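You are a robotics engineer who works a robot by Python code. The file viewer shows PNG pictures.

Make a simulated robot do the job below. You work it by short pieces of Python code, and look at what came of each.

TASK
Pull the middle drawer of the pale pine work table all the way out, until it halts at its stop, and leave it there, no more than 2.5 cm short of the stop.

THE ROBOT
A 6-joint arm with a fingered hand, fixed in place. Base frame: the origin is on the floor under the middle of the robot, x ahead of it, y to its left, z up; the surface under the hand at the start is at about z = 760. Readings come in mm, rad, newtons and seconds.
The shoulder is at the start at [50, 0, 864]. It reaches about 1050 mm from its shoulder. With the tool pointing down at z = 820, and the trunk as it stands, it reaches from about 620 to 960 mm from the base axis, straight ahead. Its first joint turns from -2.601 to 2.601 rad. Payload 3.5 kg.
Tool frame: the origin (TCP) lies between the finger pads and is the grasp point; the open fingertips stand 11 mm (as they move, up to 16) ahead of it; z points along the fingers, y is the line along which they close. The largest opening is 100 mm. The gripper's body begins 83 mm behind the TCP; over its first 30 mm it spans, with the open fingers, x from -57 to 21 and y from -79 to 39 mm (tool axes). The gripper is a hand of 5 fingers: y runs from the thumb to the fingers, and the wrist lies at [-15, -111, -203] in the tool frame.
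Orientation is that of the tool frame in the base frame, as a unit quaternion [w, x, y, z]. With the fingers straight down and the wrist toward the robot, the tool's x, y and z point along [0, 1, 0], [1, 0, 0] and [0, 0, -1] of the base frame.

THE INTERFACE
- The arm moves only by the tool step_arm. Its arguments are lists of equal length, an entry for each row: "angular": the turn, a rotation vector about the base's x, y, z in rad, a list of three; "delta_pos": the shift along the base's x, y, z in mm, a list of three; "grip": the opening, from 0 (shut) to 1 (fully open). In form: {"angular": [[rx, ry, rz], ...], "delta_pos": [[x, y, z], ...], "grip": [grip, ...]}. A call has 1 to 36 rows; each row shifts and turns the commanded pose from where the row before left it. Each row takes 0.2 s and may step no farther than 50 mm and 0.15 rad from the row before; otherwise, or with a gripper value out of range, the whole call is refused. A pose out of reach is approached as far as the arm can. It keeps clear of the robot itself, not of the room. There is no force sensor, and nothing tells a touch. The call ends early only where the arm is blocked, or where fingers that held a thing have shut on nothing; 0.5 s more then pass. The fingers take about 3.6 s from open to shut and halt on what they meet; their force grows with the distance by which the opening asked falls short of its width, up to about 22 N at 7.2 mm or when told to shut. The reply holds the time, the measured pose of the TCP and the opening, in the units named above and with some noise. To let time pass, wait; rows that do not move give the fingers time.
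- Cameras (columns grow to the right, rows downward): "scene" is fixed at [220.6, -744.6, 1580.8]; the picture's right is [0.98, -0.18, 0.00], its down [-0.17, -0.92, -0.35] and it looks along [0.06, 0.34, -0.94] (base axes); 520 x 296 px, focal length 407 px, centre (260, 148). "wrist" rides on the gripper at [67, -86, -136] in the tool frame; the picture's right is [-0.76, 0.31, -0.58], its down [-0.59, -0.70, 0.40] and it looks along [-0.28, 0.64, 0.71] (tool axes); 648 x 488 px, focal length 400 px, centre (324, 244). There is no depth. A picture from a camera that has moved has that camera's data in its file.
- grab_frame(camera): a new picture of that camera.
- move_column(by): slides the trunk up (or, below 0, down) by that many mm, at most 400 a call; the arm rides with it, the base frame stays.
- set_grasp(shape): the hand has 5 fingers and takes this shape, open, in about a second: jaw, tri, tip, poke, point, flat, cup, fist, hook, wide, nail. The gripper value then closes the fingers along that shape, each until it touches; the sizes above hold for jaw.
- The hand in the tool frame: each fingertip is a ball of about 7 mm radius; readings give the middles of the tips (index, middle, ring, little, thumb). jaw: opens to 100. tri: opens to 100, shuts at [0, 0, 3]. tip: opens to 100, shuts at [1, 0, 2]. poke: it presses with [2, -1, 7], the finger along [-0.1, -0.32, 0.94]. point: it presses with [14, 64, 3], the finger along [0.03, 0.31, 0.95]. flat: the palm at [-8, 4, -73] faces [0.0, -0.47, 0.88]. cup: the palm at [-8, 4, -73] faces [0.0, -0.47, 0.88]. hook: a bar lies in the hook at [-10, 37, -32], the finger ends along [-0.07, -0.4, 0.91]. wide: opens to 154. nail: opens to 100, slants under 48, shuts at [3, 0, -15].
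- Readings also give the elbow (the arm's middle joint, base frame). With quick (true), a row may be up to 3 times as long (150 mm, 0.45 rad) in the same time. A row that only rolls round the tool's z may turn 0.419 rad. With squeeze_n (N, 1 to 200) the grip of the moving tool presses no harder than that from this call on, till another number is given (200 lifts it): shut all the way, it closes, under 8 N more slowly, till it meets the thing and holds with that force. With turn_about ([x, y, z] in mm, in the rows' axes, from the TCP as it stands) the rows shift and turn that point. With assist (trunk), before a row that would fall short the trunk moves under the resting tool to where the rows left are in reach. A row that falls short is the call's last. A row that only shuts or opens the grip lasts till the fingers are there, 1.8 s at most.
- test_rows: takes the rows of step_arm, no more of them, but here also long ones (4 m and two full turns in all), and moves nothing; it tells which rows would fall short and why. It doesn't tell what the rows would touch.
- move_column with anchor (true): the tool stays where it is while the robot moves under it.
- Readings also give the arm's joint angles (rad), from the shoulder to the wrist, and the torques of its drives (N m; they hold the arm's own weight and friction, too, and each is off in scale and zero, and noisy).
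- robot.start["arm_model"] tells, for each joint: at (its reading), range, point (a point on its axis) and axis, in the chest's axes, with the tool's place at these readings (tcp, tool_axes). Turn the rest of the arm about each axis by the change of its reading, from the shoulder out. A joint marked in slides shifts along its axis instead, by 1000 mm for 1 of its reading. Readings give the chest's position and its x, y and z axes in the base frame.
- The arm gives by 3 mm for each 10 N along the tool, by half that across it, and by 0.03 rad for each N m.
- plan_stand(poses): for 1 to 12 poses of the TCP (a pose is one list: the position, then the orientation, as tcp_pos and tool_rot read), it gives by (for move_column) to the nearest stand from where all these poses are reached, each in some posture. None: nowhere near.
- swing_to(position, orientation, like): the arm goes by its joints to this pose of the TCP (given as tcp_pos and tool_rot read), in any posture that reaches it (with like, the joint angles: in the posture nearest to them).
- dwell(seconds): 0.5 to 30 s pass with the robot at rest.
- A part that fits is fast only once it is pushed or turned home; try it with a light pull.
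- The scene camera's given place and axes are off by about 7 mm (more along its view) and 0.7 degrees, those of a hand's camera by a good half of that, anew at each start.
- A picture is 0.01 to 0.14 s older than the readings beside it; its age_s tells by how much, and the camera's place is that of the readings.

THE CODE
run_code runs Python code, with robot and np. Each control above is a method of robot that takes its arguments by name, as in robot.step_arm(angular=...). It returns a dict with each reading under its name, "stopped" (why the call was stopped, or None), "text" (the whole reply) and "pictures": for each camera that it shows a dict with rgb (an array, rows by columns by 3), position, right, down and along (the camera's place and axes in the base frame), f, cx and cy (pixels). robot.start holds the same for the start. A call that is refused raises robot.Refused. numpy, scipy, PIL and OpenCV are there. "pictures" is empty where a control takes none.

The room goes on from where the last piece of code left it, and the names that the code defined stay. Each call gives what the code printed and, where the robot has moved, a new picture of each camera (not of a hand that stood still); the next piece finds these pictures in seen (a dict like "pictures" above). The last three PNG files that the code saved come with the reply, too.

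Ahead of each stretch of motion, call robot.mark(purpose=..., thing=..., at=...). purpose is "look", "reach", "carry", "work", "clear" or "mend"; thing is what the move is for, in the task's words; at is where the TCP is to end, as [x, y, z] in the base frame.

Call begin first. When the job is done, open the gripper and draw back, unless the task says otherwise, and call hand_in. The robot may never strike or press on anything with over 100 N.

Request:
begin()

```text
The code runs in /workdir/runs/start0.
time: 0.0
tcp_pos: [667.3, -324.6, 829.7]
tool_rot: [0.0, 0.707, 0.708, -0.001]
width: 100.0
shape: jaw
fingertips: [[5.8, 55.7, 0.3], [-10.9, 57.0, 4.0], [-28.0, 56.8, -0.7], [-43.5, 52.3, -21.2], [0.8, -57.6, 2.7]]
joint angles: [0.59, 1.838, 0.0, 0.154, 0.356, -1.297, -0.592]
joint torques: [-0.29, 20.95, -0.6, 7.68, 0.63, 0.94, 0.02]
elbow: [476.0, -286.6, 1006.2]
trunk travel left (down, up): [-359.0, 351.0]
chest position: [-0.8, 0.4, 863.8]
chest axes: [[1.0, -0.0004, 0.0007], [0.0004, 1.0, 0.0001], [-0.0007, -0.0001, 1.0]]
at 0 s; pictures: scene, wrist
```

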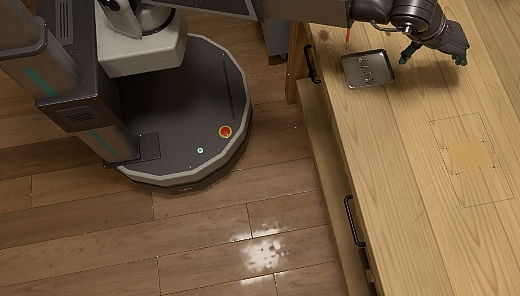

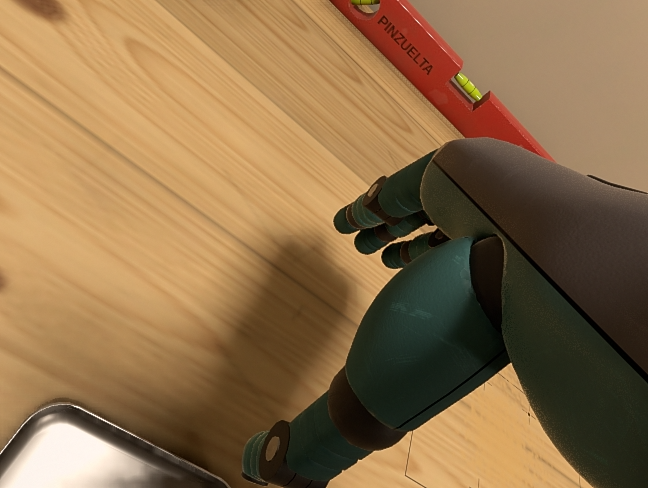

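```python
from PIL import Image
import json
s=robot.start
print({k:v for k,v in s.items() if k not in('pictures',)})
for c,p in s['pictures'].items():
    print(c,{k:v for k,v in p.items() if k!='rgb'})
im=Image.fromarray(s['pictures']['scene']['rgb'])
im.resize((1560,888),Image.LANCZOS).save('scene_big.png')
```

```text
{'stopped': None, 'text': 'time: 0.0\ntcp_pos: [667.3, -324.6, 829.7]\ntool_rot: [0.0, 0.707, 0.708, -0.001]\nwidth: 100.0\nshape: jaw\nfingertips: [[5.8, 55.7, 0.3], [-10.9, 57.0, 4.0], [-28.0, 56.8, -0.7], [-43.5, 52.3, -21.2], [0.8, -57.6, 2.7]]\njoint angles: [0.59, 1.838, 0.0, 0.154, 0.356, -1.297, -0.592]\njoint torques: [-0.29, 20.95, -0.6, 7.68, 0.63, 0.94, 0.02]\nelbow: [476.0, -286.6, 1006.2]\ntrunk travel left (down, up): [-359.0, 351.0]\nchest position: [-0.8, 0.4, 863.8]\nchest axes: [[1.0, -0.0004, 0.0007], [0.0004, 1.0, 0.0001], [-0.0007, -0.0001, 1.0]]', 'time': 0.0, 'tcp_pos': [667.3, -324.6, 829.7], 'tool_rot': [0.0, 0.707, 0.708, -0.001], 'width': 100.0, 'shape': 'jaw', 'fingertips': [[5.8, 55.7, 0.3], [-10.9, 57.0, 4.0], [-28.0, 56.8, -0.7], [-43.5, 52.3, -21.2], [0.8, -57.6, 2.7]], 'joint angles': [0.59, 1.838, 0.0, 0.154, 0.356, -1.297, -0.592], 'joint torques': [-0.29, 20.95, -0.6, 7.68, 0.63, 0.94, 0.02], 'elbow': [476.0, -286.6, 1006.2], 'trunk travel left (down, up)': [-359.0, 351.0], 'chest position': [-0.8, 0.4, 863.8], 'chest axes': [[1.0, -0.0004, 0.0007], [0.0004, 1.0, 0.0001], [-0.0007, -0.0001, 1.0]], 'arm_model': {'at': [0.59044, 1.83818, 0.0, 0.15272, 0.35517, -1.29626, -0.59132], 'range': [[-2.56563, 2.56563], [0.66323, 2.40855], [0.0, 0.0], [0.0, 0.33161], [-2.86234, 2.86234], [-2.00713, 2.00713], [-3.00197, 3.00197]], 'point': [[50.5, 0.1, -129.7], [50.6, 0.1, 0.3], [339.1, -193.2, 95.2], [477.5, -285.9, 140.8], [477.5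, -285.9, 140.8], [557.6, -339.6, 167.2], [596.7, -339.6, 115.2]], 'axis': [[-0.0007, -0.0001, -1.0], [-0.5567, -0.8307, 0.0005], [0.0, 0.0, 0.0], [0.8013, -0.5369, 0.2638], [0.8013, -0.5369, 0.2638], [-0.4458, -0.83, -0.3351], [0.6011, -0.0003, -0.7991]], 'slides': [False, False, False, True, False, False, False], 'tcp': [668.7, -324.7, -35.9], 'tool_axes': [[0.0004, 1.0, -0.0001], [1.0, -0.0004, -0.0008], [-0.0008, -0.0001, -1.0]]}}
scene {'position': array([ 220.6, -744.6, 1580.8]), 'right': array([ 0.9831, -0.183 ,  0.    ]), 'down': array([-0.1714, -0.9208, -0.3504]), 'along': array([ 0.0641,  0.3445, -0.9366]), 'f': 406.6, 'cx': 260.0, 'cy': 148.0, 'age_s': 0.08}
wrist {'position': array([ 580.3, -259. ,  964.8]), 'right': array([ 0.305 , -0.7571,  0.5778]), 'down': array([-0.7038, -0.5879, -0.3988]), 'along': array([ 0.6416, -0.2849, -0.7121]), 'f': 399.5, 'cx': 324.0, 'cy': 244.0, 'age_s': 0.045}
at 0 s; pictures: scene_big.png
```

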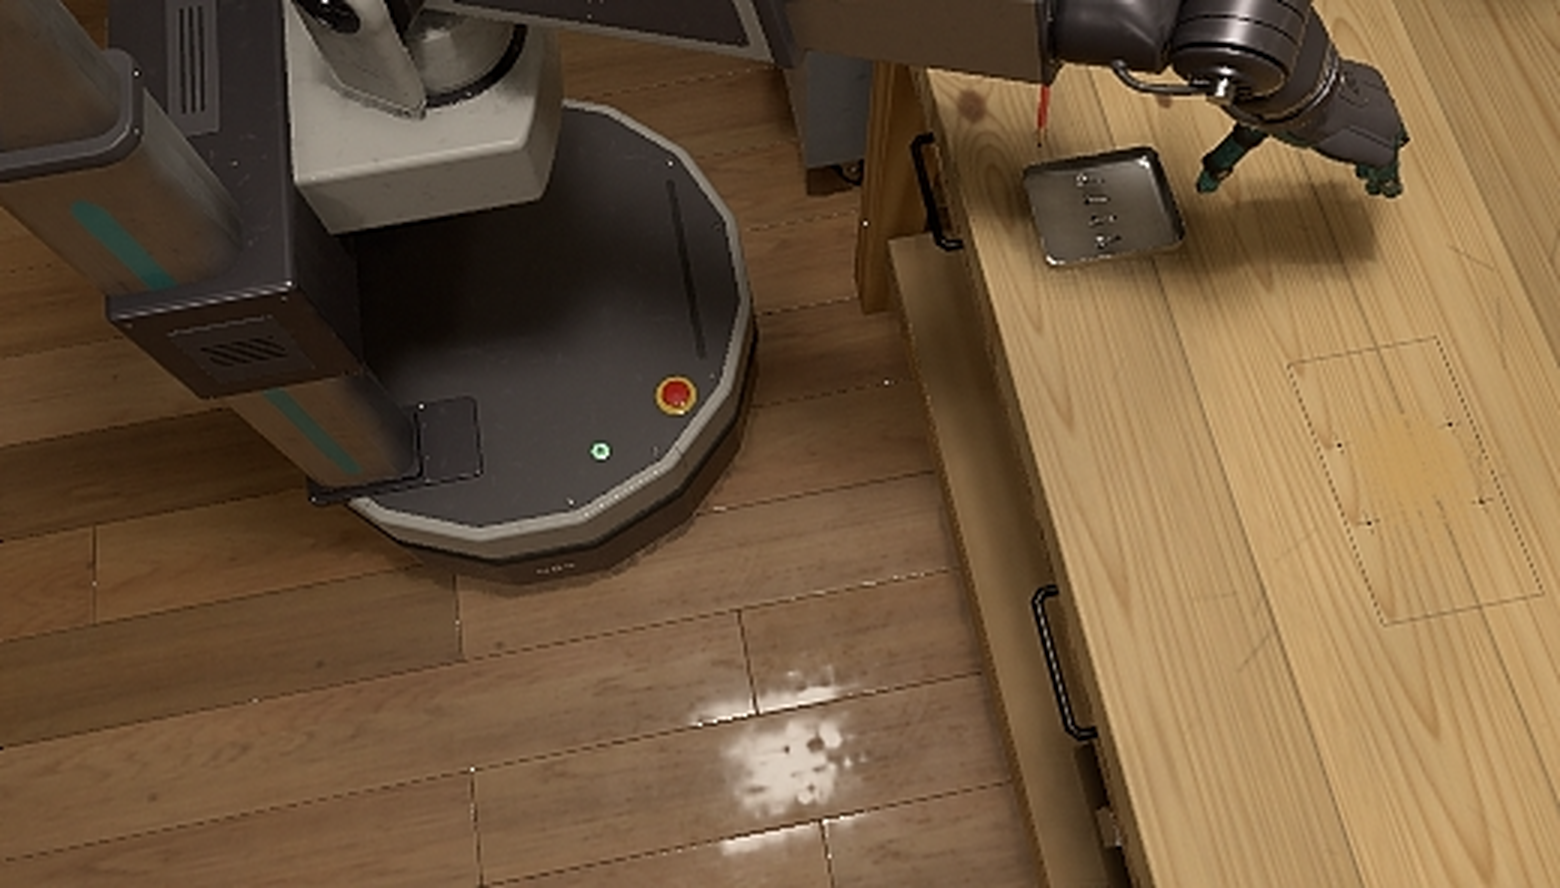

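```python
def ray(p,u,v):
    d=np.array(p['along'])+np.array(p['right'])*(u-p['cx'])/p['f']+np.array(p['down'])*(v-p['cy'])/p['f']
    return np.array(p['position'],float),d
def hit(p,u,v,ax,val):
    o,d=ray(p,u,v); return o+d*(val-o[ax])/d[ax]
def proj(p,X):
    d=np.array(X,float)-p['position']; z=d@p['along']
    return np.array([p['cx']+p['f']*(d@p['right'])/z,p['cy']+p['f']*(d@p['down'])/z])
fr=[robot.grab_frame(camera='scene')['pictures']['scene'] for i in range(10)]
S0=dict(fr[0]); S0['rgb']=np.mean([f['rgb'].astype(float) for f in fr],0)
def crop(rgb,box,k,name,gamma=1.0):
    a=(np.clip(rgb/255.,0,1)**gamma*255).astype(np.uint8)
    im=Image.fromarray(a).crop(box); im.resize((im.width*k,im.height*k),Image.BICUBIC).save(name)
crop(S0['rgb'],(320,180,420,296),9,'h2.png',0.6)
crop(S0['rgb'],(270,10,370,120),9,'h1.png',0.6)
for uv in [(925/3,70/3),(1147/3,886/3),(1040/3,490/3)]:
    print(hit(S0,*uv,2,760))
for z in (720,700,680,650):
    print(z,[hit(S0,u/3,v/3,2,z).round() for u,v in [(917,143),(940,243),(1040,600),(1073,733),(1057,590),(1097,733)]])
print(hit(S0,862/3,312/3,2,0),hit(S0,888/3,308/3,2,0))
```

```text
[ 451.75983541 -145.63325507  760.        ]
[ 450.40657958 -778.72256332  760.        ]
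[ 451.49200321 -510.60956969  760.        ]
720 [array([ 440., -187.,  720.]), array([ 437., -282.,  720.]), array([ 441., -580.,  720.]), array([ 440., -675.,  720.]), array([ 455., -575.,  720.]), array([ 456., -678.,  720.])]
700 [array([ 445., -174.,  700.]), array([ 442., -271.,  700.]), array([ 447., -576.,  700.]), array([ 445., -673.,  700.]), array([ 461., -571.,  700.]), array([ 462., -677.,  700.])]
680 [array([ 450., -161.,  680.]), array([ 447., -261.,  680.]), array([ 452., -572.,  680.]), array([ 450., -672.,  680.]), array([ 466., -567.,  680.]), array([ 467., -675.,  680.])]
650 [array([ 458., -141.,  650.]), array([ 455., -244.,  650.]), array([ 459., -567.,  650.]), array([ 458., -669.,  650.]), array([ 474., -561.,  650.]), array([ 475., -673.,  650.])]
[ 4.82229774e+02  1.50189475e+01 -2.27373675e-13] [520.46168919  14.43952119   0.        ]
at 0 s; pictures: h2.png, h1.png
```

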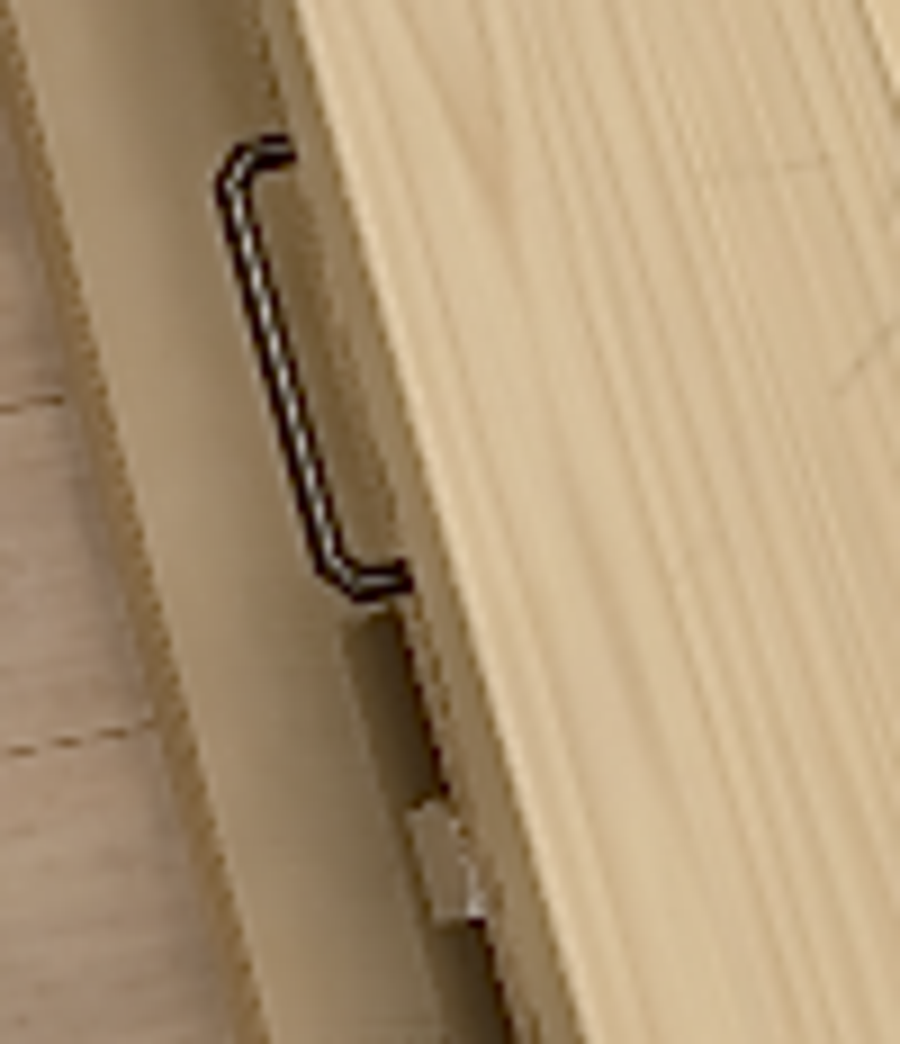

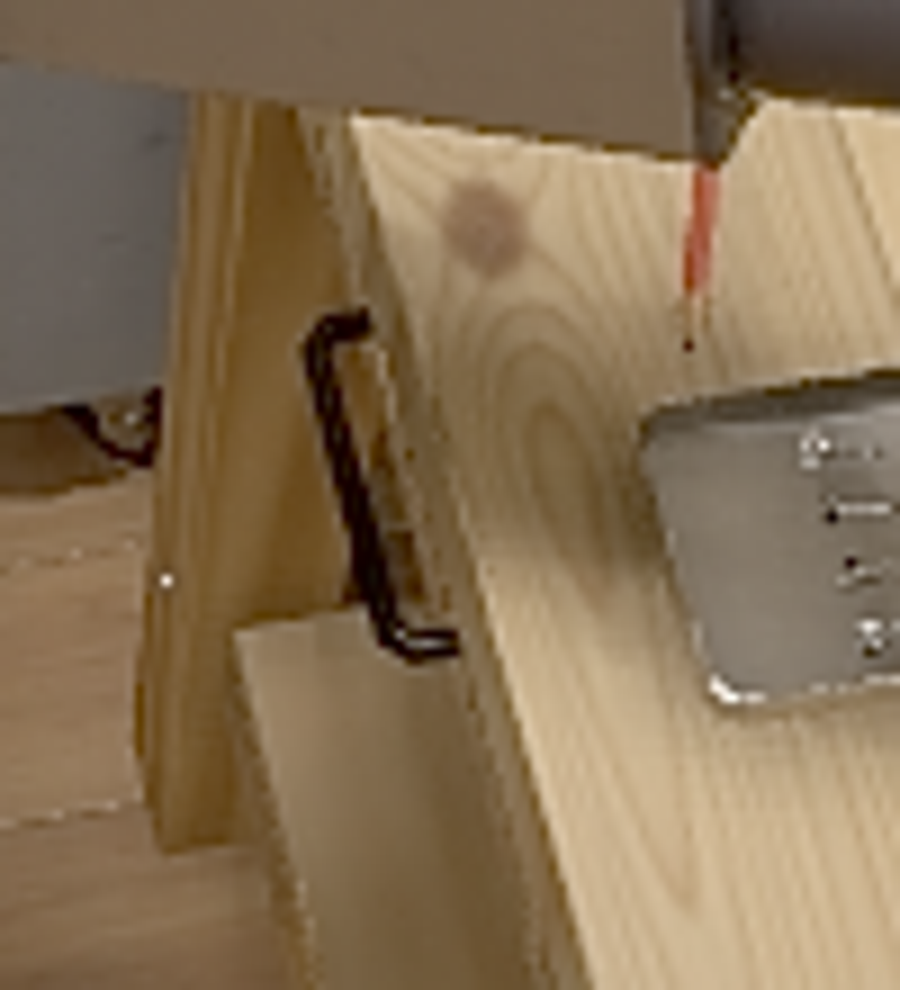

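```python
from scipy.spatial.transform import Rotation as Rot
W0=s['pictures']['wrist']
print('level base',[hit(W0,u,v,2,760).round() for u,v in[(330,2),(462,135)]])
print('column',[hit(S0,u/3,v/3,2,300).round() for u,v in[(310,495),(480,475)]])
print('rect',[hit(S0,u/3,v/3,2,760).round() for u,v in[(1288,365),(1437,338),(1542,595),(1387,625)]])
R0=Rot.from_matrix(np.array([[0,1,0],[1,0,0],[0,0,-1.]]).T)
def Rt(tilt,yaw=0): return Rot.from_euler('z',yaw,degrees=True)*Rot.from_euler('y',-(90-tilt),degrees=True)*R0
def q(R): x,y,z,w=R.as_quat(); return [w,x,y,z]
def RQ(qq): return Rot.from_quat([qq[1],qq[2],qq[3],qq[0]])
def wr(P,R,dz=0):
    w=np.array(P)+R.apply([-15,-111,-203]); d=w-np.array([50,0,864+dz]); L=np.linalg.norm(d)
    return round(L),round(np.degrees(np.arccos(d@R.apply([0,.6,.8])/L))),round(np.degrees(np.arcsin(d[2]/L))),round(np.degrees(np.arctan2(-d[1],d[0])))
for tilt in (0,10,20,30):
    for dz in (0,-150,-300):
        print(tilt,dz,[wr([x,-612,680],Rt(tilt),dz) for x in (465,300,150,50,0)])
    print(robot.plan_stand(poses=[[x,-612,680]+q(Rt(tilt)) for x in (465,300,150,60)])['text'])
```

```text
level base [array([1056., -232.,  760.]), array([1057., -455.,  760.])]
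column [array([-213., -238.,  300.]), array([ -26., -249.,  300.])]
rect [array([ 656., -450.,  760.]), array([ 772., -449.,  760.]), array([ 771., -647.,  760.]), array([ 659., -648.,  760.])]
0 0 [(725, 91, -24, 71), (695, 102, -25, 86), (701, 112, -25, 99), (722, 118, -24, 108), (738, 121, -24, 112)]
0 -150 [(678, 83, -12, 71), (645, 94, -13, 86), (652, 105, -13, 99), (675, 112, -12, 108), (691, 115, -12, 112)]
0 -300 [(662, 75, 0, 71), (629, 86, 0, 86), (635, 97, 0, 99), (659, 104, 0, 108), (676, 107, 0, 112)]
by: None
10 0 [(706, 85, -21, 73), (679, 98, -22, 87), (688, 109, -22, 101), (713, 116, -21, 109), (730, 119, -21, 113)]
10 -150 [(666, 79, -9, 73), (637, 92, -10, 87), (647, 104, -10, 101), (673, 111, -9, 109), (691, 115, -9, 113)]
10 -300 [(658, 73, 4, 73), (629, 86, 4, 87), (640, 98, 4, 101), (666, 105, 4, 109), (684, 109, 4, 113)]
by: None
20 0 [(690, 80, -19, 73), (664, 94, -19, 88), (676, 106, -19, 102), (702, 114, -18, 110), (720, 117, -18, 114)]
20 -150 [(658, 76, -6, 73), (631, 90, -6, 88), (644, 103, -6, 102), (671, 111, -6, 110), (690, 115, -6, 114)]
20 -300 [(659, 72, 7, 73), (633, 86, 7, 88), (645, 99, 7, 102), (672, 107, 7, 110), (691, 111, 7, 114)]
by: None
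30 0 [(677, 76, -15, 74), (652, 90, -16, 88), (665, 103, -16, 102), (692, 111, -15, 110), (710, 115, -15, 114)]
30 -150 [(654, 74, -3, 74), (628, 89, -3, 88), (641, 102, -3, 102), (669, 110, -2, 110), (688, 114, -2, 114)]
30 -300 [(665, 73, 11, 74), (639, 87, 11, 88), (652, 100, 11, 102), (679, 108, 10, 110), (698, 112, 10, 114)]
by: 100.0
at 0 s; pictures: scene, wrist
```

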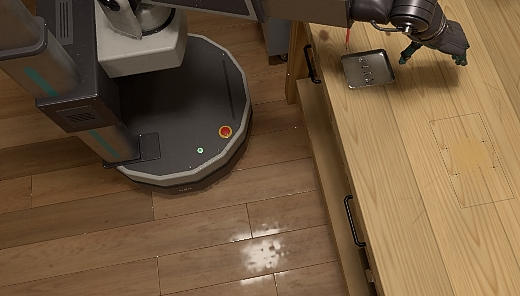

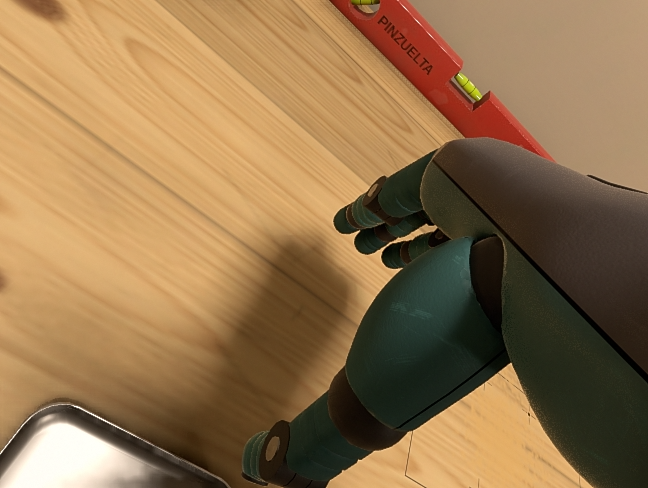

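```python
P=np.array(s['tcp_pos']); Rc=RQ(s['tool_rot'])
for tilt,yaw in [(10,0),(20,0),(30,0),(20,-10),(20,-20)]:
    pts=[([330,-560,830],Rt(tilt+25,yaw)),([330,-612,700],Rt(tilt,yaw)),([465,-612,680],Rt(tilt,yaw))]+[([x,-612,680],Rt(tilt,yaw)) for x in (300,250,200,150,100,50,0,-50)]
    dp=[];an=[];p=P;r=Rc
    for a,b in pts:
        dp.append(list(np.array(a)-p)); an.append(list((b*r.inv()).as_rotvec())); p=np.array(a,float); r=b
    try:
        print(tilt,yaw,robot.test_rows(angular=an,delta_pos=dp,grip=[0.5]*len(dp))['text'])
    except robot.Refused as e: print('ref',e)
```

```text
10 0 would fall short: row 7, 8, 9, 10, 11 (row 7: the arm would meet the robot's body; short by 52.0 mm and 0.0 rad; no clear posture reaches the last pose from here; with assist the robot looks for a place from which the rows are in reach)
fingertips at the last pose, as now bent (base frame): [[-40.0, -606.0, 733.0], [-35.0, -623.0, 734.0], [-39.0, -640.0, 735.0], [-61.0, -655.0, 735.0], [-56.0, -612.0, 621.0]]
20 0 would fall short: row 7, 8, 9, 10, 11 (row 7: the arm would meet the robot's body; short by 46.0 mm and 0.0 rad; no clear posture reaches the last pose from here; with assist the robot looks for a place from which the rows are in reach)
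fingertips at the last pose, as now bent (base frame): [[-30.0, -606.0, 731.0], [-26.0, -623.0, 731.0], [-30.0, -640.0, 733.0], [-51.0, -655.0, 736.0], [-66.0, -612.0, 623.0]]
30 0 would fall short: row 7, 8, 9, 10, 11 (row 7: the arm would meet the robot's body; short by 36.0 mm and 0.0 rad; no clear posture reaches the last pose from here; with assist the robot looks for a place from which the rows are in reach)
fingertips at the last pose, as now bent (base frame): [[-22.0, -606.0, 727.0], [-17.0, -623.0, 726.0], [-21.0, -640.0, 728.0], [-41.0, -655.0, 735.0], [-76.0, -612.0, 627.0]]
20 -10 would fall short: row 9, 10, 11 (row 9: the arm would meet the robot's body; short by 37.0 mm and 0.0 rad; no clear posture reaches the last pose from here; with assist the robot looks for a place from which the rows are in reach)
fingertips at the last pose, as now bent (base frame): [[-30.0, -610.0, 731.0], [-28.0, -627.0, 731.0], [-35.0, -643.0, 733.0], [-58.0, -654.0, 736.0], [-66.0, -609.0, 623.0]]
20 -20 would fall short: row 9, 10, 11 (row 9: the arm would meet the robot's body; short by 18.0 mm and 0.0 rad; no clear posture reaches the last pose from here; with assist the robot looks for a place from which the rows are in reach)
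fingertips at the last pose, as now bent (base frame): [[-30.0, -613.0, 731.0], [-31.0, -631.0, 731.0], [-41.0, -645.0, 733.0], [-66.0, -652.0, 736.0], [-65.0, -606.0, 623.0]]
at 0 s; pictures: scene, wrist
```

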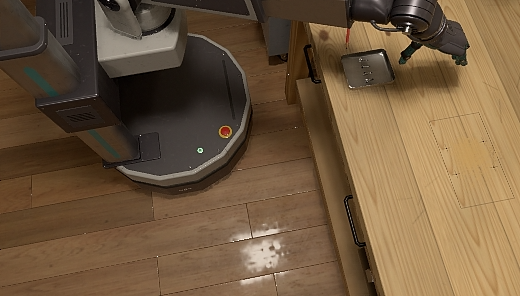

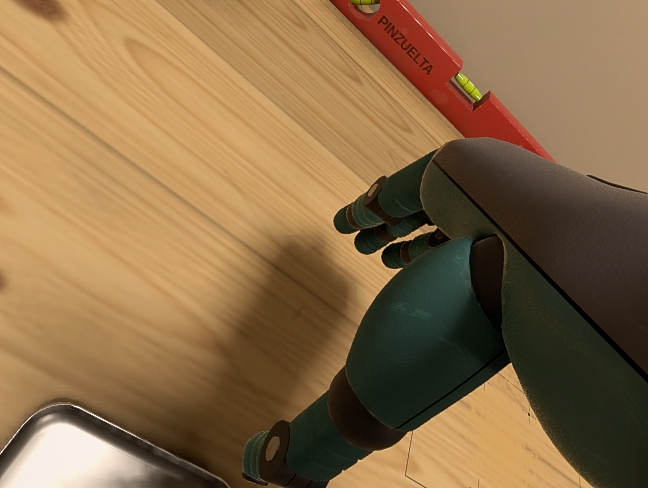

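```python
import re
def probe(Rg,y=-612,z=680,pre=None):
    P=np.array(s['tcp_pos']); Rc=RQ(s['tool_rot'])
    Rm=Rot.from_rotvec((Rg*Rc.inv()).as_rotvec()*0.6)*Rc
    xs=list(range(300,-101,-20))
    pts=[([330,-560,830],Rm),([330,y,z+20],Rg),([465,y,z],Rg)]+[([x,y,z],Rg) for x in xs]
    dp=[];an=[];p=P;r=Rc
    for a,b in pts:
        dp.append(list(np.array(a)-p)); an.append(list((b*r.inv()).as_rotvec())); p=np.array(a,float); r=b
    t=robot.test_rows(angular=an,delta_pos=dp,grip=[0.5]*len(dp))['text']
    m=re.search(r'\(row (\d+): (.*?); short by ([\d.]+) mm and ([\d.]+)',t)
    if not m: return t[:100]
    i=int(m.group(1)); x=pts[i-1][0][0]+float(m.group(3))
    return i,x,m.group(2),wr([x,y,z],Rg)
for tilt in (10,20,30,45,60):
    for yaw in (0,-10,-15,-20,-30):
        print(tilt,yaw,probe(Rt(tilt,yaw)))
```

```text
10 0 (10, 202.0, "the arm would meet the robot's body", (681, 105, -22, 96))
10 -10 (15, 95.0, "the arm would meet the robot's body", (666, 105, -23, 106))
10 -15 (17, 56.0, "the arm would meet the robot's body", (660, 105, -23, 110))
10 -20 (17, 59.0, "the arm would meet the robot's body", (641, 101, -24, 110))
10 -30 (17, 58.0, "the arm would meet the robot's body", (607, 93, -25, 110))
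20 0 (10, 196.0, "the arm would meet the robot's body", (669, 102, -19, 98))
20 -10 (15, 87.0, "the arm would meet the robot's body", (655, 103, -20, 108))
20 -15 (16, 66.0, "the arm would meet the robot's body", (643, 100, -20, 110))
20 -20 (16, 69.0, "the arm would meet the robot's body", (623, 96, -21, 110))
20 -30 (16, 67.0, "the arm would meet the robot's body", (587, 88, -22, 110))
30 0 (10, 186.0, "the arm would meet the robot's body", (659, 100, -16, 99))
30 -10 (16, 77.0, "the arm would meet the robot's body", (646, 101, -16, 109))
30 -15 (18, 30.0, "the arm would meet the robot's body", (644, 100, -16, 114))
30 -20 (16, 72.0, "the arm would meet the robot's body", (609, 92, -17, 110))
30 -30 (16, 71.0, "the arm would meet the robot's body", (571, 83, -18, 110))
45 0 (11, 164.0, "the arm would meet the robot's body", (647, 98, -11, 100))
45 -10 (17, 52.0, "the arm would meet the robot's body", (639, 99, -11, 110))
45 -15 (20, -2.0, "the arm would meet the robot's body", (641, 99, -11, 115))
45 -20 (21, -19.0, "the arm would meet the robot's body", (630, 95, -11, 117))
45 -30 (20, -14.0, "the arm would meet the robot's body", (590, 86, -12, 117))
60 0 (14, 120.0, "the arm would meet the robot's body", (643, 98, -6, 102))
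60 -10 (19, 12.0, "the arm would meet the robot's body", (641, 98, -6, 112))
60 -15 (22, -40.0, "the arm would meet the robot's body", (645, 98, -6, 116))
60 -20 (22, -47.0, "the arm would meet the robot's body", (632, 94, -6, 117))
60 -30 (22, -43.0, "the arm would meet the robot's body", (596, 85, -6, 117))
at 0 s; pictures: scene, wrist
```

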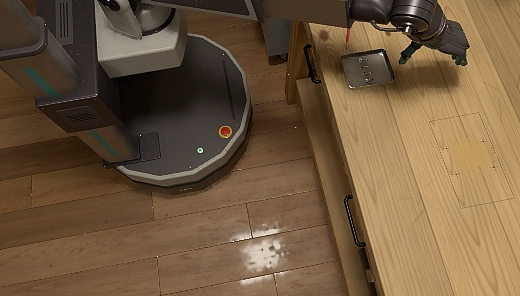

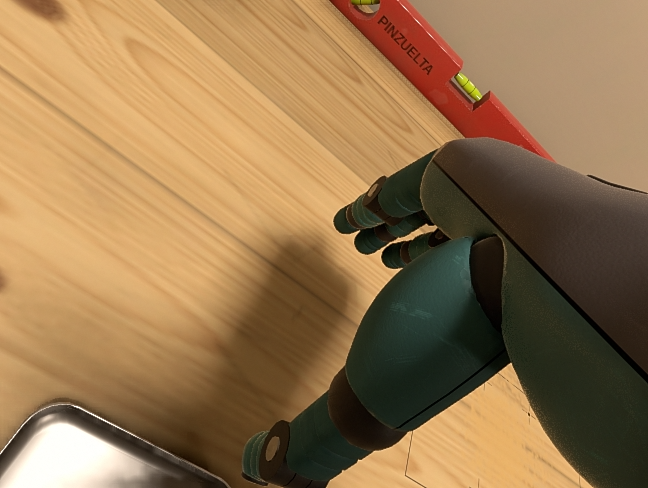

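```python
from scipy.spatial.transform import Slerp
cmdP=np.array(s['tcp_pos'],float); cmdR=RQ(s['tool_rot'])
log=[]
def rows(poses):
    dp=[];an=[];p=cmdP;r=cmdR
    for a,b in poses:
        dp.append([float(v) for v in np.array(a)-p]); an.append([float(v) for v in (b*r.inv()).as_rotvec()]); p=np.array(a,float); r=b
    return dp,an
def go(poses,grip,**kw):
    global cmdP,cmdR,last
    dp,an=rows(poses)
    g=[float(grip)]*len(dp) if np.isscalar(grip) else [float(x) for x in grip]
    r=robot.step_arm(angular=an,delta_pos=dp,grip=g,**kw)
    last=r; log.append(r)
    if r['stopped']:
        cmdP=np.array(r['tcp_pos'],float); cmdR=RQ(r['tool_rot'])
    else:
        cmdP=np.array(poses[-1][0],float); cmdR=poses[-1][1]
    print(r['text']); print('stopped',r['stopped'],'cmd',np.round(poses[-1][0],1))
    return r
def bez(C,t):
    C=[np.array(c,float) for c in C]
    while len(C)>1: C=[(1-t)*a+t*b for a,b in zip(C[:-1],C[1:])]
    return C[0]
Rg=Rt(22,-15)
C=[cmdP,[520,-470,900],[300,-580,880],[335,-590,710]]
N=18
sl=Slerp([0,1],Rot.concatenate([cmdR,Rg]))
ts=[(lambda u:0.5*u+0.5*(3*u*u-2*u**3))((i+1)/N) for i in range(N)]
poses=[(bez(C,t),sl(t)) for t in ts]
hp=np.array([[0,-68,3],[0,-58,11],[6,67,5],[-11,57,11],[-58,50,-20],[67,-86,-136],[-15,-111,-203],[-57,-79,-100],[21,-79,-100]])
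for p,r in poses:
    X=p+r.apply(hp); m=X[:,0]>400
    print(p.round(),wr(p,r),X[m,2].min().round() if m.any() else None)
dp,an=rows(poses)
print(np.linalg.norm(dp,axis=1).max(),np.linalg.norm(an,axis=1).max())
t=robot.test_rows(angular=an,delta_pos=dp,grip=[0.45]*N)['text']; print(t)
if 'would fall short' not in t:
    robot.mark(purpose='reach',thing='handle of the middle drawer',at=[335,-590,710])
    go(poses,np.linspace(0.95,0.45,N))
```

```text
[ 653. -339.  836.] (623, 74, 16, 36) 823.0
[ 634. -356.  844.] (610, 73, 16, 39) 828.0
[ 612. -375.  851.] (596, 72, 17, 42) 832.0
[ 585. -397.  858.] (582, 70, 17, 46) 835.0
[ 557. -420.  863.] (568, 69, 17, 51) 837.0
[ 526. -443.  867.] (556, 69, 16, 56) 837.0
[ 494. -466.  868.] (545, 68, 15, 61) 834.0
[ 463. -488.  866.] (538, 68, 13, 66) 828.0
[ 433. -508.  860.] (533, 68, 11, 70) 883.0
[ 406. -527.  851.] (531, 68, 8, 74) 878.0
[ 382. -543.  839.] (532, 69, 5, 78) 870.0
[ 363. -556.  823.] (535, 70, 1, 80) 858.0
[ 348. -568.  805.] (540, 71, -2, 82) None
[ 338. -576.  786.] (546, 72, -6, 84) None
[ 333. -582.  765.] (554, 73, -10, 84) None
[ 331. -586.  745.] (562, 74, -13, 84) None
[ 332. -589.  726.] (570, 75, -16, 84) None
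[ 335. -590.  710.] (577, 75, -18, 84) None
39.0616147117877 0.08405735796141145
every row is in reach
fingertips at the last pose, as now bent (base frame): [[357.0, -590.0, 760.0], [357.0, -607.0, 761.0], [349.0, -623.0, 762.0], [325.0, -632.0, 766.0], [317.0, -585.0, 654.0]]
time: 4.8
tcp_pos: [335.4, -591.1, 711.0]
tool_rot: [0.443, 0.658, 0.503, 0.342]
width: 45.4
shape: jaw
fingertips: [[5.8, 29.6, 3.5], [-11.2, 28.5, 4.5], [-27.0, 31.5, 0.6], [-42.0, 32.3, -12.0], [-0.2, -30.2, 3.4]]
joint angles: [1.459, 1.25, 0.0, 0.098, 1.95, -1.314, -1.988]
joint torques: [-0.55, 18.39, -0.61, -9.79, 1.37, -0.69, -0.02]
elbow: [97.7, -450.7, 712.6]
joints allow a turn about the tool's z of: [1.047, -1.396]
trunk travel left (down, up): [-359.0, 351.0]
chest position: [-0.7, -0.2, 863.3]
chest axes: [[1.0, 0.0, 0.0016], [0.0, 1.0, 0.0006], [-0.0016, -0.0006, 1.0]]
stopped None cmd [ 335. -590.  710.]
at 5 s; pictures: scene, wrist
```

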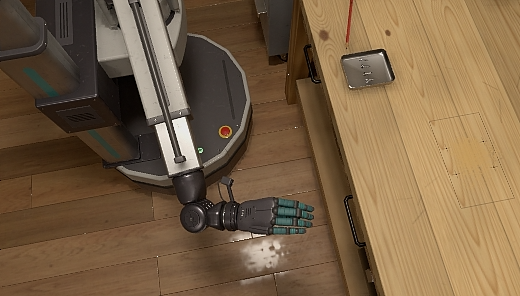

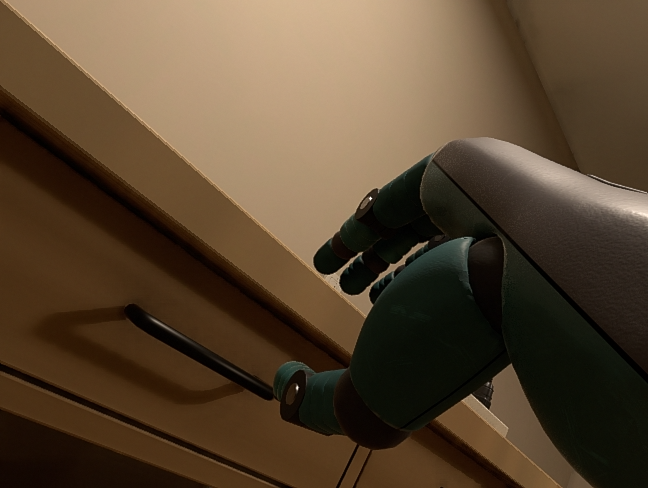

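```python
def avg(cam,n=8):
    fr=[robot.grab_frame(camera=cam)['pictures'][cam] for i in range(n)]
    p=dict(fr[-1]); p['rgb']=np.mean([f['rgb'].astype(float) for f in fr],0)
    for k in('position','right','down','along'): p[k]=np.mean([f[k] for f in fr],0)
    return p
W1=avg('wrist'); S1=avg('scene')
print({k:v for k,v in W1.items() if k!='rgb'})
import cv2
def rect(p,ax,val,ur,vr,res,name,gamma=0.6,grid=50):
    # orthographic view on plane; ax=0: u=y (descending), v=z (descending); ax=2: u=x, v=y descending
    us=np.arange(ur[0],ur[1],res*np.sign(ur[1]-ur[0])); vs=np.arange(vr[0],vr[1],res*np.sign(vr[1]-vr[0]))
    U,V=np.meshgrid(us,vs)
    X=np.stack([np.full_like(U,val),U,V],-1) if ax==0 else np.stack([U,V,np.full_like(U,val)],-1)
    d=X-p['position']; z=d@p['along']
    mu=(p['cx']+p['f']*(d@p['right'])/z-0.5).astype(np.float32); mv=(p['cy']+p['f']*(d@p['down'])/z-0.5).astype(np.float32)
    mu[z<=0]=-10
    a=(np.clip(p['rgb']/255.,0,1)**gamma*255).astype(np.uint8)
    o=cv2.remap(a,mu,mv,cv2.INTER_CUBIC)
    for u in np.arange(np.ceil(min(ur)/grid)*grid,max(ur),grid):
        i=int(abs(u-ur[0])/res); cv2.line(o,(i,0),(i,8),(0,255,255)); cv2.putText(o,str(int(u)),(i-14,20),0,0.35,(0,255,255))
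        for v in np.arange(np.ceil(min(vr)/grid)*grid,max(vr),grid):
            cv2.circle(o,(i,int(abs(v-vr[0])/res)),1,(0,255,255),-1)
    for v in np.arange(np.ceil(min(vr)/grid)*grid,max(vr),grid):
        j=int(abs(v-vr[0])/res); cv2.line(o,(0,j),(8,j),(0,255,255)); cv2.putText(o,str(int(v)),(10,j+4),0,0.35,(0,255,255))
    Image.fromarray(o).save(name)
rect(W1,0,485.,(-400,-1500),(850,500),0.8,'front.png')
rect(W1,0,455.,(-520,-720),(790,590),0.22,'front2.png',grid=20)
rect(S1,2,665.,(300,520),(-520,-720),0.22,'top.png',grid=20)
```

```text
{'position': array([ 198.4, -485.9,  679.3]), 'right': array([-0.6036, -0.6243,  0.496 ]), 'down': array([-0.0477, -0.5927, -0.804 ]), 'along': array([ 0.7959, -0.5089,  0.3279]), 'f': 399.5, 'cx': 324.0, 'cy': 244.0, 'age_s': 0.037}
at 5 s; pictures: front.png, front2.png, top.png
```

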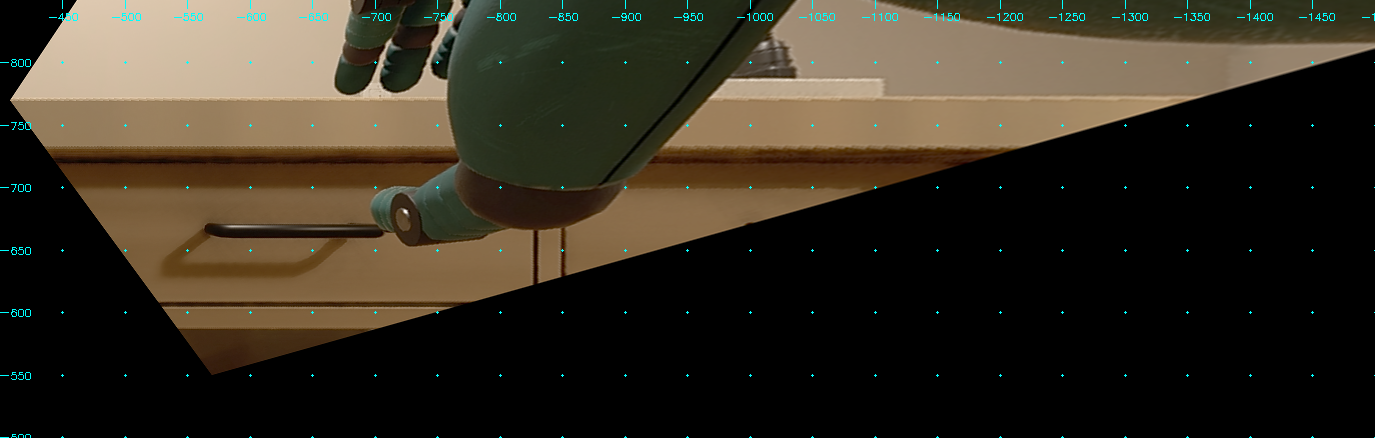

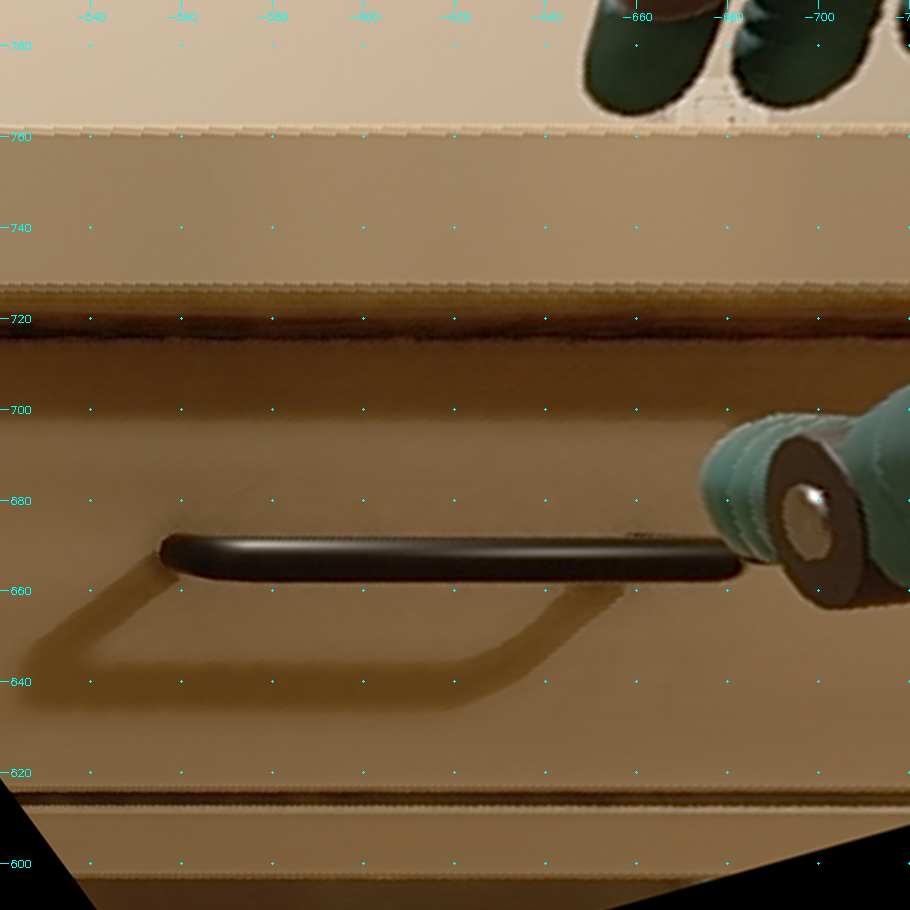

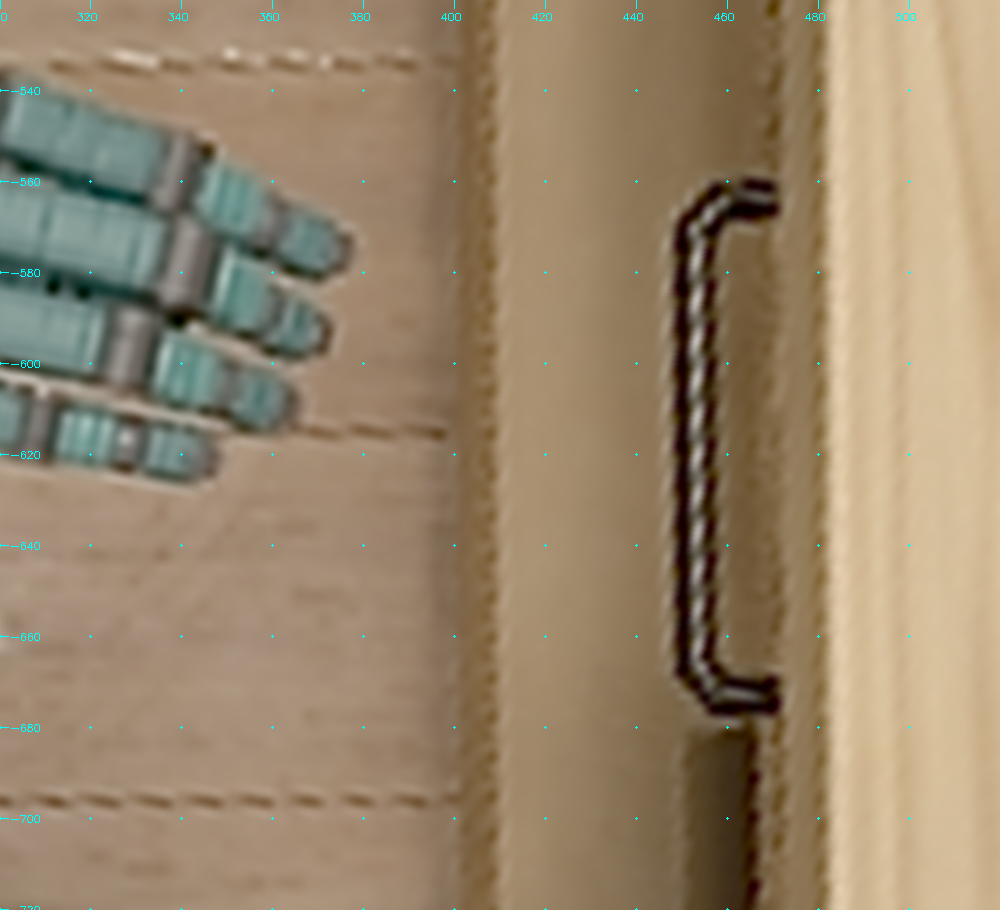

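```python
def tips(r): return np.array(r['tcp_pos'])+RQ(r['tool_rot']).apply(np.array(r['fingertips']))
def overlay(p,pts,box,k,name,rad=7,gamma=0.6):
    a=(np.clip(p['rgb']/255.,0,1)**gamma*255).astype(np.uint8)
    im=Image.fromarray(a).crop(box); o=np.array(im.resize((im.width*k,im.height*k),Image.BICUBIC))
    for X in pts:
        uv=(proj(p,X)-box[:2])*k; z=(np.array(X)-p['position'])@p['along']
        cv2.circle(o,(int(round(uv[0])),int(round(uv[1]))),max(1,int(rad*p['f']/z*k)),(255,0,0),1)
    Image.fromarray(o).save(name)
T=tips(last); print(T.round(1))
overlay(S1,T[:4],(270,180,380,260),10,'o1.png')
overlay(W1,T,(230,190,430,440),4,'o2.png')
```

```text
[[ 350.7 -589.3  737.2]
 [ 346.8 -605.9  735.7]
 [ 340.2 -620.5  739.9]
 [ 325.3 -632.   745.3]
 [ 327.5 -589.1  681.7]]
at 5 s; pictures: o1.png, o2.png
```

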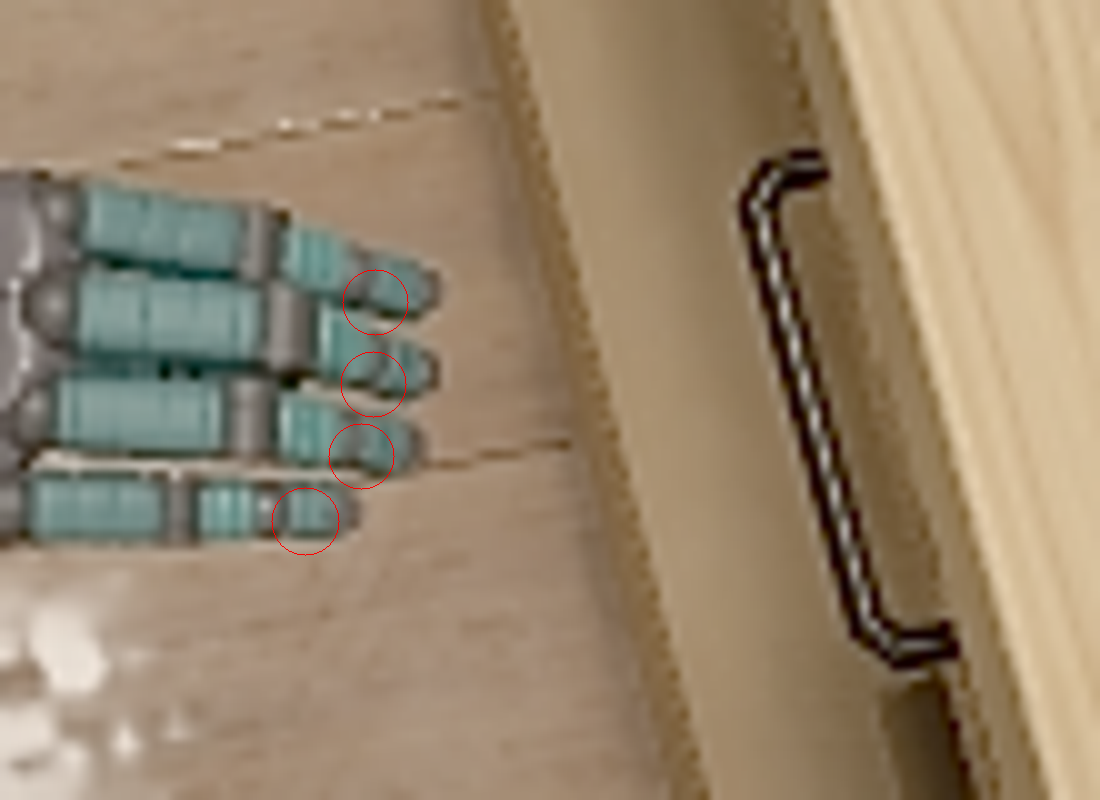

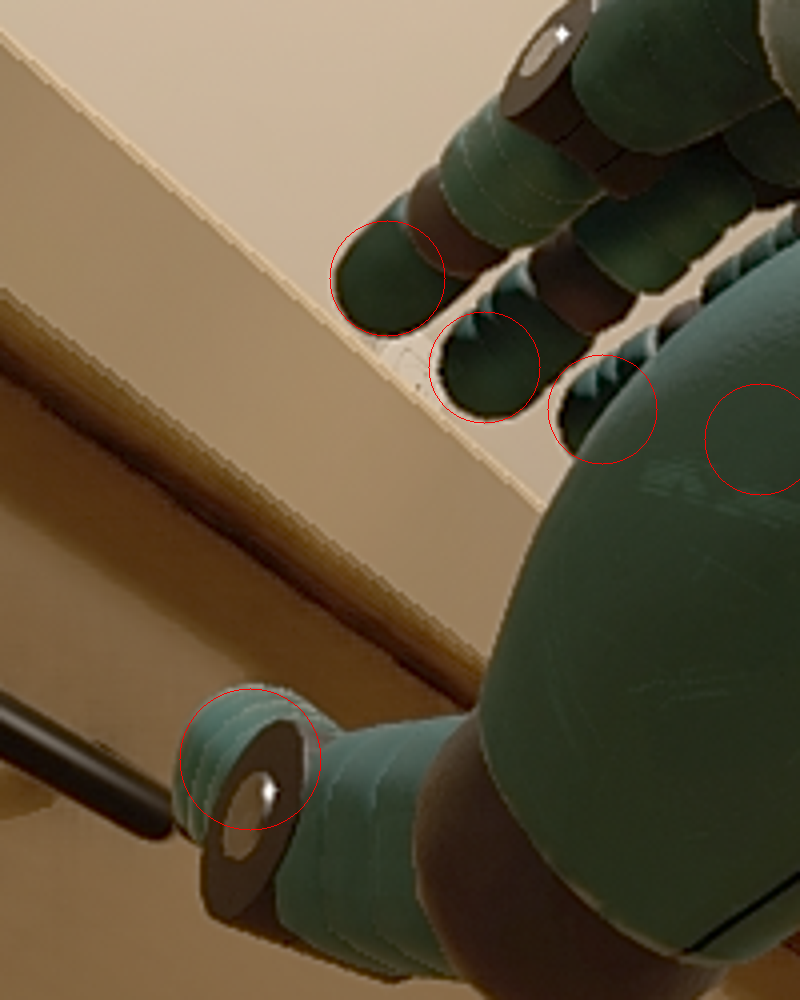

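```python
robot.mark(purpose='reach',thing='handle of the middle drawer',at=[415,-604,669])
C=[cmdP,[355,-596,676],[415,-604,669]]
go([(bez(C,t),Rg) for t in (0.2,0.45,0.7,0.88,1)],np.linspace(0.45,0.36,5))
W2=avg('wrist'); S2=avg('scene')
print(W2['position'])
rect(W2,0,446.,(-520,-720),(790,590),0.22,'front2.png',grid=20)
rect(W1,0,446.,(-520,-720),(790,590),0.22,'front1.png',grid=20)
T=tips(last); print(T.round(1))
overlay(S2,T[:4],(290,180,400,260),10,'o1.png')
```

```text
time: 6.3
tcp_pos: [415.4, -603.8, 668.9]
tool_rot: [0.443, 0.658, 0.503, 0.342]
width: 36.7
shape: jaw
fingertips: [[5.9, 25.4, 4.6], [-11.1, 25.3, 2.4], [-27.0, 26.6, 0.7], [-42.4, 26.8, -12.1], [-0.6, -26.6, 3.4]]
joint angles: [1.325, 1.201, 0.0, 0.138, 2.026, -1.218, -2.089]
joint torques: [-0.11, 19.2, -0.77, -11.1, 1.26, -0.75, -0.02]
elbow: [169.0, -469.9, 677.1]
joints allow a turn about the tool's z of: [1.396, -1.396]
trunk travel left (down, up): [-359.0, 351.0]
chest position: [-0.6, -0.2, 863.3]
chest axes: [[1.0, 0.0, 0.0015], [0.0, 1.0, 0.0006], [-0.0015, -0.0006, 1.0]]
stopped None cmd [ 415. -604.  669.]
[ 278.1 -499.7  637.4]
[[ 430.2 -601.8  690.8]
 [ 423.8 -617.6  691.4]
 [ 418.6 -632.7  693.2]
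 [ 403.2 -644.6  698.1]
 [ 408.7 -602.5  642.9]]
at 6 s; pictures: scene, wrist, front2.png, front1.png, o1.png
```

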